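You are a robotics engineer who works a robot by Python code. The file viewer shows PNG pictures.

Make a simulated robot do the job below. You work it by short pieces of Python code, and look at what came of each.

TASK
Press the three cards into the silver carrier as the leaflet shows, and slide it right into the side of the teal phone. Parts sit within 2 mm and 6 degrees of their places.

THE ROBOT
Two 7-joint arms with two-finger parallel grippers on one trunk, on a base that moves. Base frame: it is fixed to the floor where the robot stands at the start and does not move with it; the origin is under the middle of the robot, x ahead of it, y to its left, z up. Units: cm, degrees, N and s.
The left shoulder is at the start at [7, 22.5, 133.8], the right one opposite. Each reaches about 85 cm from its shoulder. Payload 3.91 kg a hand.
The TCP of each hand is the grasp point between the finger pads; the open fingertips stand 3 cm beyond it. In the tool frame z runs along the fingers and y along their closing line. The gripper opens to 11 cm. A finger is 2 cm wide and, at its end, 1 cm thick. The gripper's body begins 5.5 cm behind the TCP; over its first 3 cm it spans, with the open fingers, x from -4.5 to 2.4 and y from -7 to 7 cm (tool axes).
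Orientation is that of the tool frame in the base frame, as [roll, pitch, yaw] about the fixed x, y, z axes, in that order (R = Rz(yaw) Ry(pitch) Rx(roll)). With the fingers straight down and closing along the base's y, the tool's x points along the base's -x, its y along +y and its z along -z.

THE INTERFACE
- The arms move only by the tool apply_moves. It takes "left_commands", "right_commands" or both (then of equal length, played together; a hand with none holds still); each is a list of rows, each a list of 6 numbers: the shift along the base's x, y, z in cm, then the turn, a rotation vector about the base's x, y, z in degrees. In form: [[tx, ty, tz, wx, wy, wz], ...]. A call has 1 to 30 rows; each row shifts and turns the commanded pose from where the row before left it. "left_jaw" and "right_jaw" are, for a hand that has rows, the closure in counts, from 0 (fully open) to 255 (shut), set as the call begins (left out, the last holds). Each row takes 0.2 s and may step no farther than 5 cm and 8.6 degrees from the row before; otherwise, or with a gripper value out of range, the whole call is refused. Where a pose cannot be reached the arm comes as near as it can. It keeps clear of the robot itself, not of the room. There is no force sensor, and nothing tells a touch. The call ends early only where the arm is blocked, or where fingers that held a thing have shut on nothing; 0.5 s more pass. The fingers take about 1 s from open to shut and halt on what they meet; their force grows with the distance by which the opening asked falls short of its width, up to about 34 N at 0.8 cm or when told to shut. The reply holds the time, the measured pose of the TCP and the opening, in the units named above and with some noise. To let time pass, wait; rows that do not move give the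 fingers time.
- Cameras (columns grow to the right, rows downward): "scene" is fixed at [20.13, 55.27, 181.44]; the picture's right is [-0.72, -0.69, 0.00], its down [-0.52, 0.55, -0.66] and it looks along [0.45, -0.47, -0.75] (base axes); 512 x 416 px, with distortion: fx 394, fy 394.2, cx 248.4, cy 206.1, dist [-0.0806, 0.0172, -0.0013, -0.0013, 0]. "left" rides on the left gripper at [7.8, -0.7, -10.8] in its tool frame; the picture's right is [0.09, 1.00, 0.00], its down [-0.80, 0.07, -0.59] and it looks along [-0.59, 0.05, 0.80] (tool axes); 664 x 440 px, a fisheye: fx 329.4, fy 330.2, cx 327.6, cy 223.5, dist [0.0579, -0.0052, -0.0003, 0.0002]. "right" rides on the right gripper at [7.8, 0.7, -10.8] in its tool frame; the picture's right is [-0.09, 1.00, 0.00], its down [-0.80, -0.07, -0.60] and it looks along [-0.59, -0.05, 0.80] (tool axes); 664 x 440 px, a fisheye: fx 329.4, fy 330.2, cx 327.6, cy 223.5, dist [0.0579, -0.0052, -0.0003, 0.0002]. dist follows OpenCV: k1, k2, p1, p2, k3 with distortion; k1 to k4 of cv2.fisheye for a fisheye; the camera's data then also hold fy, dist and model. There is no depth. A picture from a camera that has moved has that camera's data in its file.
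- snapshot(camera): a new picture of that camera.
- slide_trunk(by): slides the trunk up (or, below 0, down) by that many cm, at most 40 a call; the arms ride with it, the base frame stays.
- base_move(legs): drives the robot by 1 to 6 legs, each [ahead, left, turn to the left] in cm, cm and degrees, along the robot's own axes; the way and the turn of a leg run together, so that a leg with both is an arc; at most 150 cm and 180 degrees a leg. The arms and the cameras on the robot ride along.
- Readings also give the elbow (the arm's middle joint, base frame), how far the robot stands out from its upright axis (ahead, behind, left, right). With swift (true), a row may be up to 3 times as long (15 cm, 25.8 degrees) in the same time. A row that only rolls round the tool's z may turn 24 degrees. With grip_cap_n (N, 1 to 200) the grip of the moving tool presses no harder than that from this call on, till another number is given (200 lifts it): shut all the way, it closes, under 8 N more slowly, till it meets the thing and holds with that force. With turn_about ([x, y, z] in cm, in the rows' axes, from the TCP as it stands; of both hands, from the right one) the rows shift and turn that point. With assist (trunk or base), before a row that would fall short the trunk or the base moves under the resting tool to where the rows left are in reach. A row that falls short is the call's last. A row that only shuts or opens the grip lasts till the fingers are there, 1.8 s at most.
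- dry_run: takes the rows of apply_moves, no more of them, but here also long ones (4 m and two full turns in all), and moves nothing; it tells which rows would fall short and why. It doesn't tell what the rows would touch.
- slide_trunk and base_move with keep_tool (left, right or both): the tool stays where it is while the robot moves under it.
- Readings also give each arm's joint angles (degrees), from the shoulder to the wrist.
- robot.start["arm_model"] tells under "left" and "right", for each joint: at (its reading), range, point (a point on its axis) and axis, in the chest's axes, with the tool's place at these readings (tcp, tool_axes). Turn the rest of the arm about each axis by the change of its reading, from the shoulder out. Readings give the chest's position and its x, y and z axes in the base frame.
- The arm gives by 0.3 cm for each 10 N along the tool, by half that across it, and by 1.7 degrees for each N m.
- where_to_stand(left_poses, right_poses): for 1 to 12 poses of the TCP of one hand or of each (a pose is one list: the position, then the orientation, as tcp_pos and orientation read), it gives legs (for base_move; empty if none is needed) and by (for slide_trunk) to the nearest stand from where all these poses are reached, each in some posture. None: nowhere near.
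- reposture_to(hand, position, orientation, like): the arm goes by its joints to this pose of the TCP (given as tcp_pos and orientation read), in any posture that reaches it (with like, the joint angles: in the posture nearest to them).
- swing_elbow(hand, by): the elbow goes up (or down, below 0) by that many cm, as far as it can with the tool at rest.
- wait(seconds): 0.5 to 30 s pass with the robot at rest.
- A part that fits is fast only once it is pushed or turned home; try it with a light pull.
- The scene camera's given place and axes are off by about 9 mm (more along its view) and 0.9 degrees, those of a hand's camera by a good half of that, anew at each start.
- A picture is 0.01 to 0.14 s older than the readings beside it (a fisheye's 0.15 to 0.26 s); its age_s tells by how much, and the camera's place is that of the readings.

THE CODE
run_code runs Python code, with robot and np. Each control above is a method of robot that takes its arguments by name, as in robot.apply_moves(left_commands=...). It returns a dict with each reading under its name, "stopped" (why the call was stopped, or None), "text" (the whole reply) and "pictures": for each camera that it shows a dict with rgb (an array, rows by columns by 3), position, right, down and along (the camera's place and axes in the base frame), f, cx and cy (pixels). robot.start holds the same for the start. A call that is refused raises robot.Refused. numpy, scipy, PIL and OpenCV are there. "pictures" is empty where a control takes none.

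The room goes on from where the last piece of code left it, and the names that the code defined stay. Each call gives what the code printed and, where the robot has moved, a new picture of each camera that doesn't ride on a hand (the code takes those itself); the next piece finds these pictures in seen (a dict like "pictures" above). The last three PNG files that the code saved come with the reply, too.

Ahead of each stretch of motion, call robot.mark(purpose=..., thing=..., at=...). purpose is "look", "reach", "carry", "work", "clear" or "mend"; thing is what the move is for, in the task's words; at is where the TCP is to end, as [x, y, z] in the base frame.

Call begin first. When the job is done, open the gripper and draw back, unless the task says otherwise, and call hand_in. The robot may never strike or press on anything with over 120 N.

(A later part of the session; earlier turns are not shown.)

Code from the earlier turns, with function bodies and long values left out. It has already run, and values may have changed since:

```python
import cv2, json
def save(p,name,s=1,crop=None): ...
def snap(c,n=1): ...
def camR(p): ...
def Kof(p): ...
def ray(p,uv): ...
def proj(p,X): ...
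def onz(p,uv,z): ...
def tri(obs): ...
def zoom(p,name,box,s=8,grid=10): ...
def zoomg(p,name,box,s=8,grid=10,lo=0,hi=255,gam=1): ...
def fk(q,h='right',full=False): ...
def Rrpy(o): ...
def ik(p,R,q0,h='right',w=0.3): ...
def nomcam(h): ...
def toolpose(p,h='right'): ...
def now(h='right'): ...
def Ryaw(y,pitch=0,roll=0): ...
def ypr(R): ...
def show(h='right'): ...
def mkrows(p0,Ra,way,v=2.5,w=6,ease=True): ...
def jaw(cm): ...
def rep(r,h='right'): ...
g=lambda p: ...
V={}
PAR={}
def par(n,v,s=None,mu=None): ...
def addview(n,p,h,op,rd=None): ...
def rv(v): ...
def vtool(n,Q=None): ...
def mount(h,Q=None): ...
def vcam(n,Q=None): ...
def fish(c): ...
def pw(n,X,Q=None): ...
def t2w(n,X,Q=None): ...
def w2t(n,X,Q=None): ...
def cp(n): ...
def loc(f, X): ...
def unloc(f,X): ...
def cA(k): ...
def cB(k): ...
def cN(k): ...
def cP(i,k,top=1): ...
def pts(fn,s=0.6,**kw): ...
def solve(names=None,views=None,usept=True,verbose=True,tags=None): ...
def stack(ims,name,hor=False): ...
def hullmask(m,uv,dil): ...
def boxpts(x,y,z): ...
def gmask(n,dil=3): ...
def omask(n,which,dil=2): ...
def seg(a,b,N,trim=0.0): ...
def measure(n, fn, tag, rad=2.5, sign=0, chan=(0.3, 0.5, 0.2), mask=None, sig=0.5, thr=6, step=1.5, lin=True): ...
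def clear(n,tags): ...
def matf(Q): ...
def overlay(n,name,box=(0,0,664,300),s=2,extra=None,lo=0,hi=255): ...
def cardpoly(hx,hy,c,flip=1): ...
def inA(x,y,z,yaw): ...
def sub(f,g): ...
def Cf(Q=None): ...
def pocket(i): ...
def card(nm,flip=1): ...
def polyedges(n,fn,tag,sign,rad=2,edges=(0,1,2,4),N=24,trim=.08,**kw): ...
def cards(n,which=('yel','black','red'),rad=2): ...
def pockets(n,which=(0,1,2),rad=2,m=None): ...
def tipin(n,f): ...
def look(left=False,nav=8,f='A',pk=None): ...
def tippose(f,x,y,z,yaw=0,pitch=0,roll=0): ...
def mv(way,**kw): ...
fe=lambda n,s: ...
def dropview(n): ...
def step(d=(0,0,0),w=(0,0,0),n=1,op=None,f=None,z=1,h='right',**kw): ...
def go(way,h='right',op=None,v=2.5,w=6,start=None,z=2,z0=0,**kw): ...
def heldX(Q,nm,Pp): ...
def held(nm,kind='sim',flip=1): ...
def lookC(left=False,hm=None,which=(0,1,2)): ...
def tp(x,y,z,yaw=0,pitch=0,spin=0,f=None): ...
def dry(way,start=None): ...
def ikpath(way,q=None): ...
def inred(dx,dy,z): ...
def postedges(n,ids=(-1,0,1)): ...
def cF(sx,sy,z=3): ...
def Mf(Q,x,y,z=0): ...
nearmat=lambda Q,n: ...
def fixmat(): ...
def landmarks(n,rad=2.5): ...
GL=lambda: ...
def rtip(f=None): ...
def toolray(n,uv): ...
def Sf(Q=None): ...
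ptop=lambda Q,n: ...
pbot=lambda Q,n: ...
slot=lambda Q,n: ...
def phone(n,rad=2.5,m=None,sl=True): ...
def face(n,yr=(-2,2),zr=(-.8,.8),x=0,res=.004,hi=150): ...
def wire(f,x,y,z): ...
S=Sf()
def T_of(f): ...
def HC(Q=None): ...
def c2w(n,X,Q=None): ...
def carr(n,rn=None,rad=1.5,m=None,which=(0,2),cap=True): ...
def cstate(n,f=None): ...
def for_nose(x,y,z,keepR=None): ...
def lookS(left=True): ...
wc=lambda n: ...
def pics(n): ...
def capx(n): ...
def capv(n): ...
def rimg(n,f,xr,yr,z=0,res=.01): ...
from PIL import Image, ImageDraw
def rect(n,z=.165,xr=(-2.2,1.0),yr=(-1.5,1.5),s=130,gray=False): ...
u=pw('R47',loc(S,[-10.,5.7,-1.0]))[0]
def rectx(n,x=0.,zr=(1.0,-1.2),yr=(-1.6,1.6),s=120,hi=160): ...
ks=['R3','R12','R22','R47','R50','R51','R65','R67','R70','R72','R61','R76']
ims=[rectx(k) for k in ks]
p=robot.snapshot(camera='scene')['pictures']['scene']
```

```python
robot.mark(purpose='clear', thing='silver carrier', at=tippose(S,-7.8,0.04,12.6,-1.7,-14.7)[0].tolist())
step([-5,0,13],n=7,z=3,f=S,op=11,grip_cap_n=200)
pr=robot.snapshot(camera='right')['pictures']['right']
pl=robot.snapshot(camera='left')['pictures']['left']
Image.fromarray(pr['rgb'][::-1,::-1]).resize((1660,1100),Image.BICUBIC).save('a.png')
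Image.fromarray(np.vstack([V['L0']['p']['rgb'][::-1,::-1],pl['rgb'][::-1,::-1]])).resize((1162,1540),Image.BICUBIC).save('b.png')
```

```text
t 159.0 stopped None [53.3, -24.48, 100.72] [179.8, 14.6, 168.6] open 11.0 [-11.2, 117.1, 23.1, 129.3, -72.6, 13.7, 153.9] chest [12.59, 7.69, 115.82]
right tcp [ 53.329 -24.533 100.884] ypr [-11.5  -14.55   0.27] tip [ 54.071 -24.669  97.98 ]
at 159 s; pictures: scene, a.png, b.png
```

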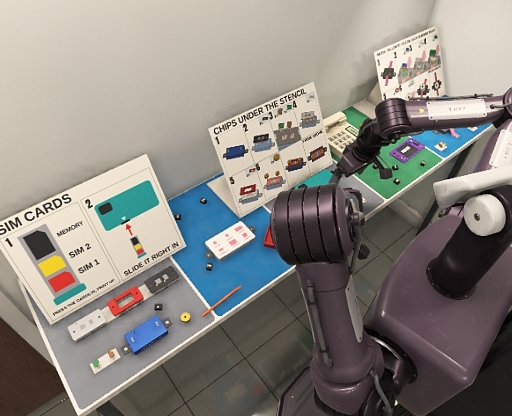

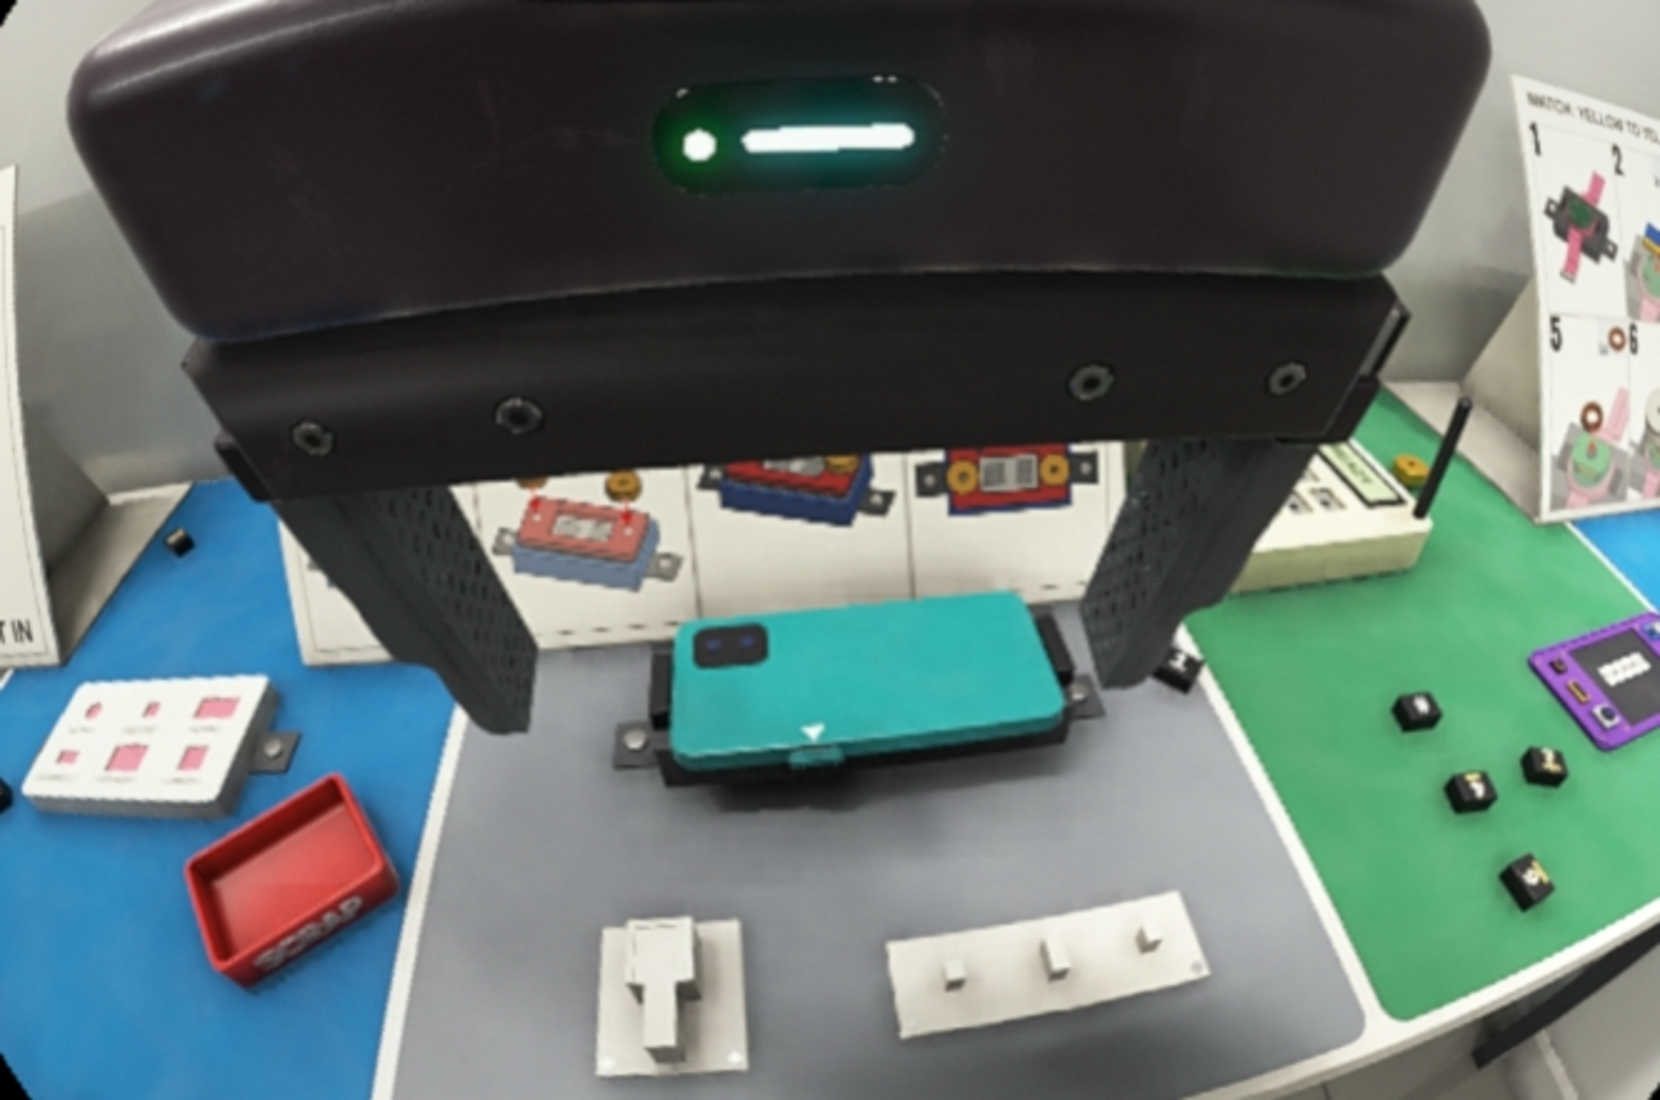

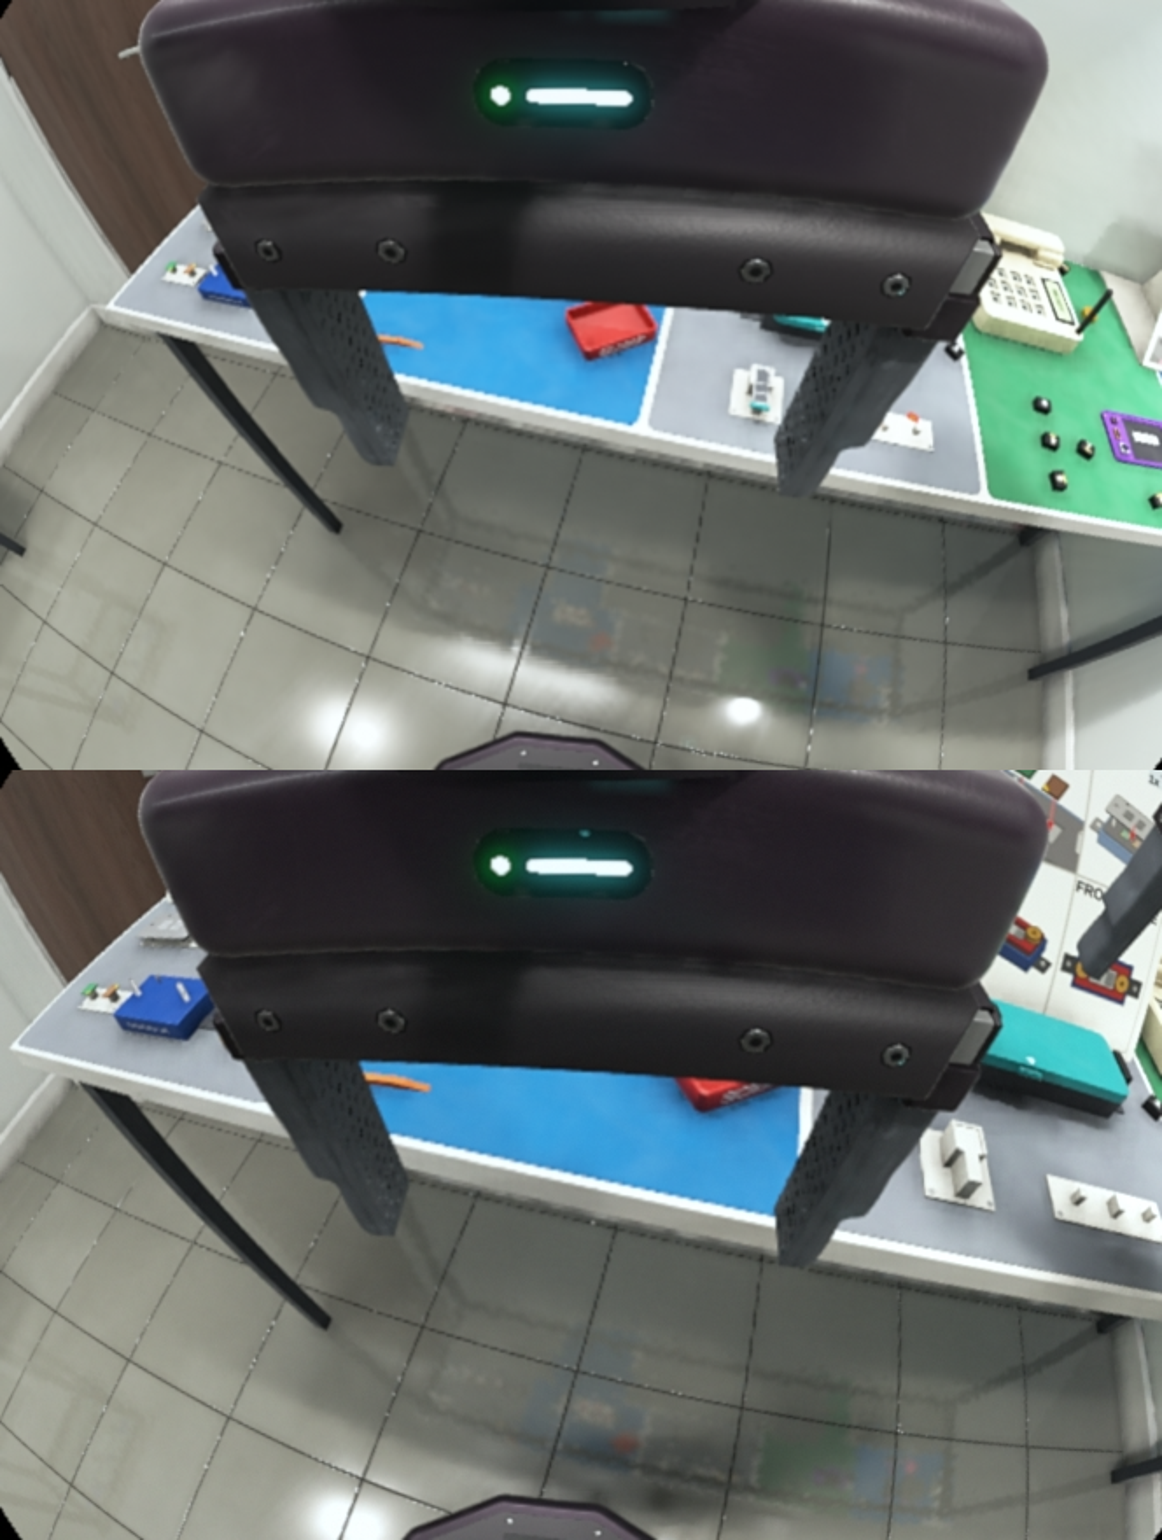

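Request:
hand_in()

```text
Handed in.
```

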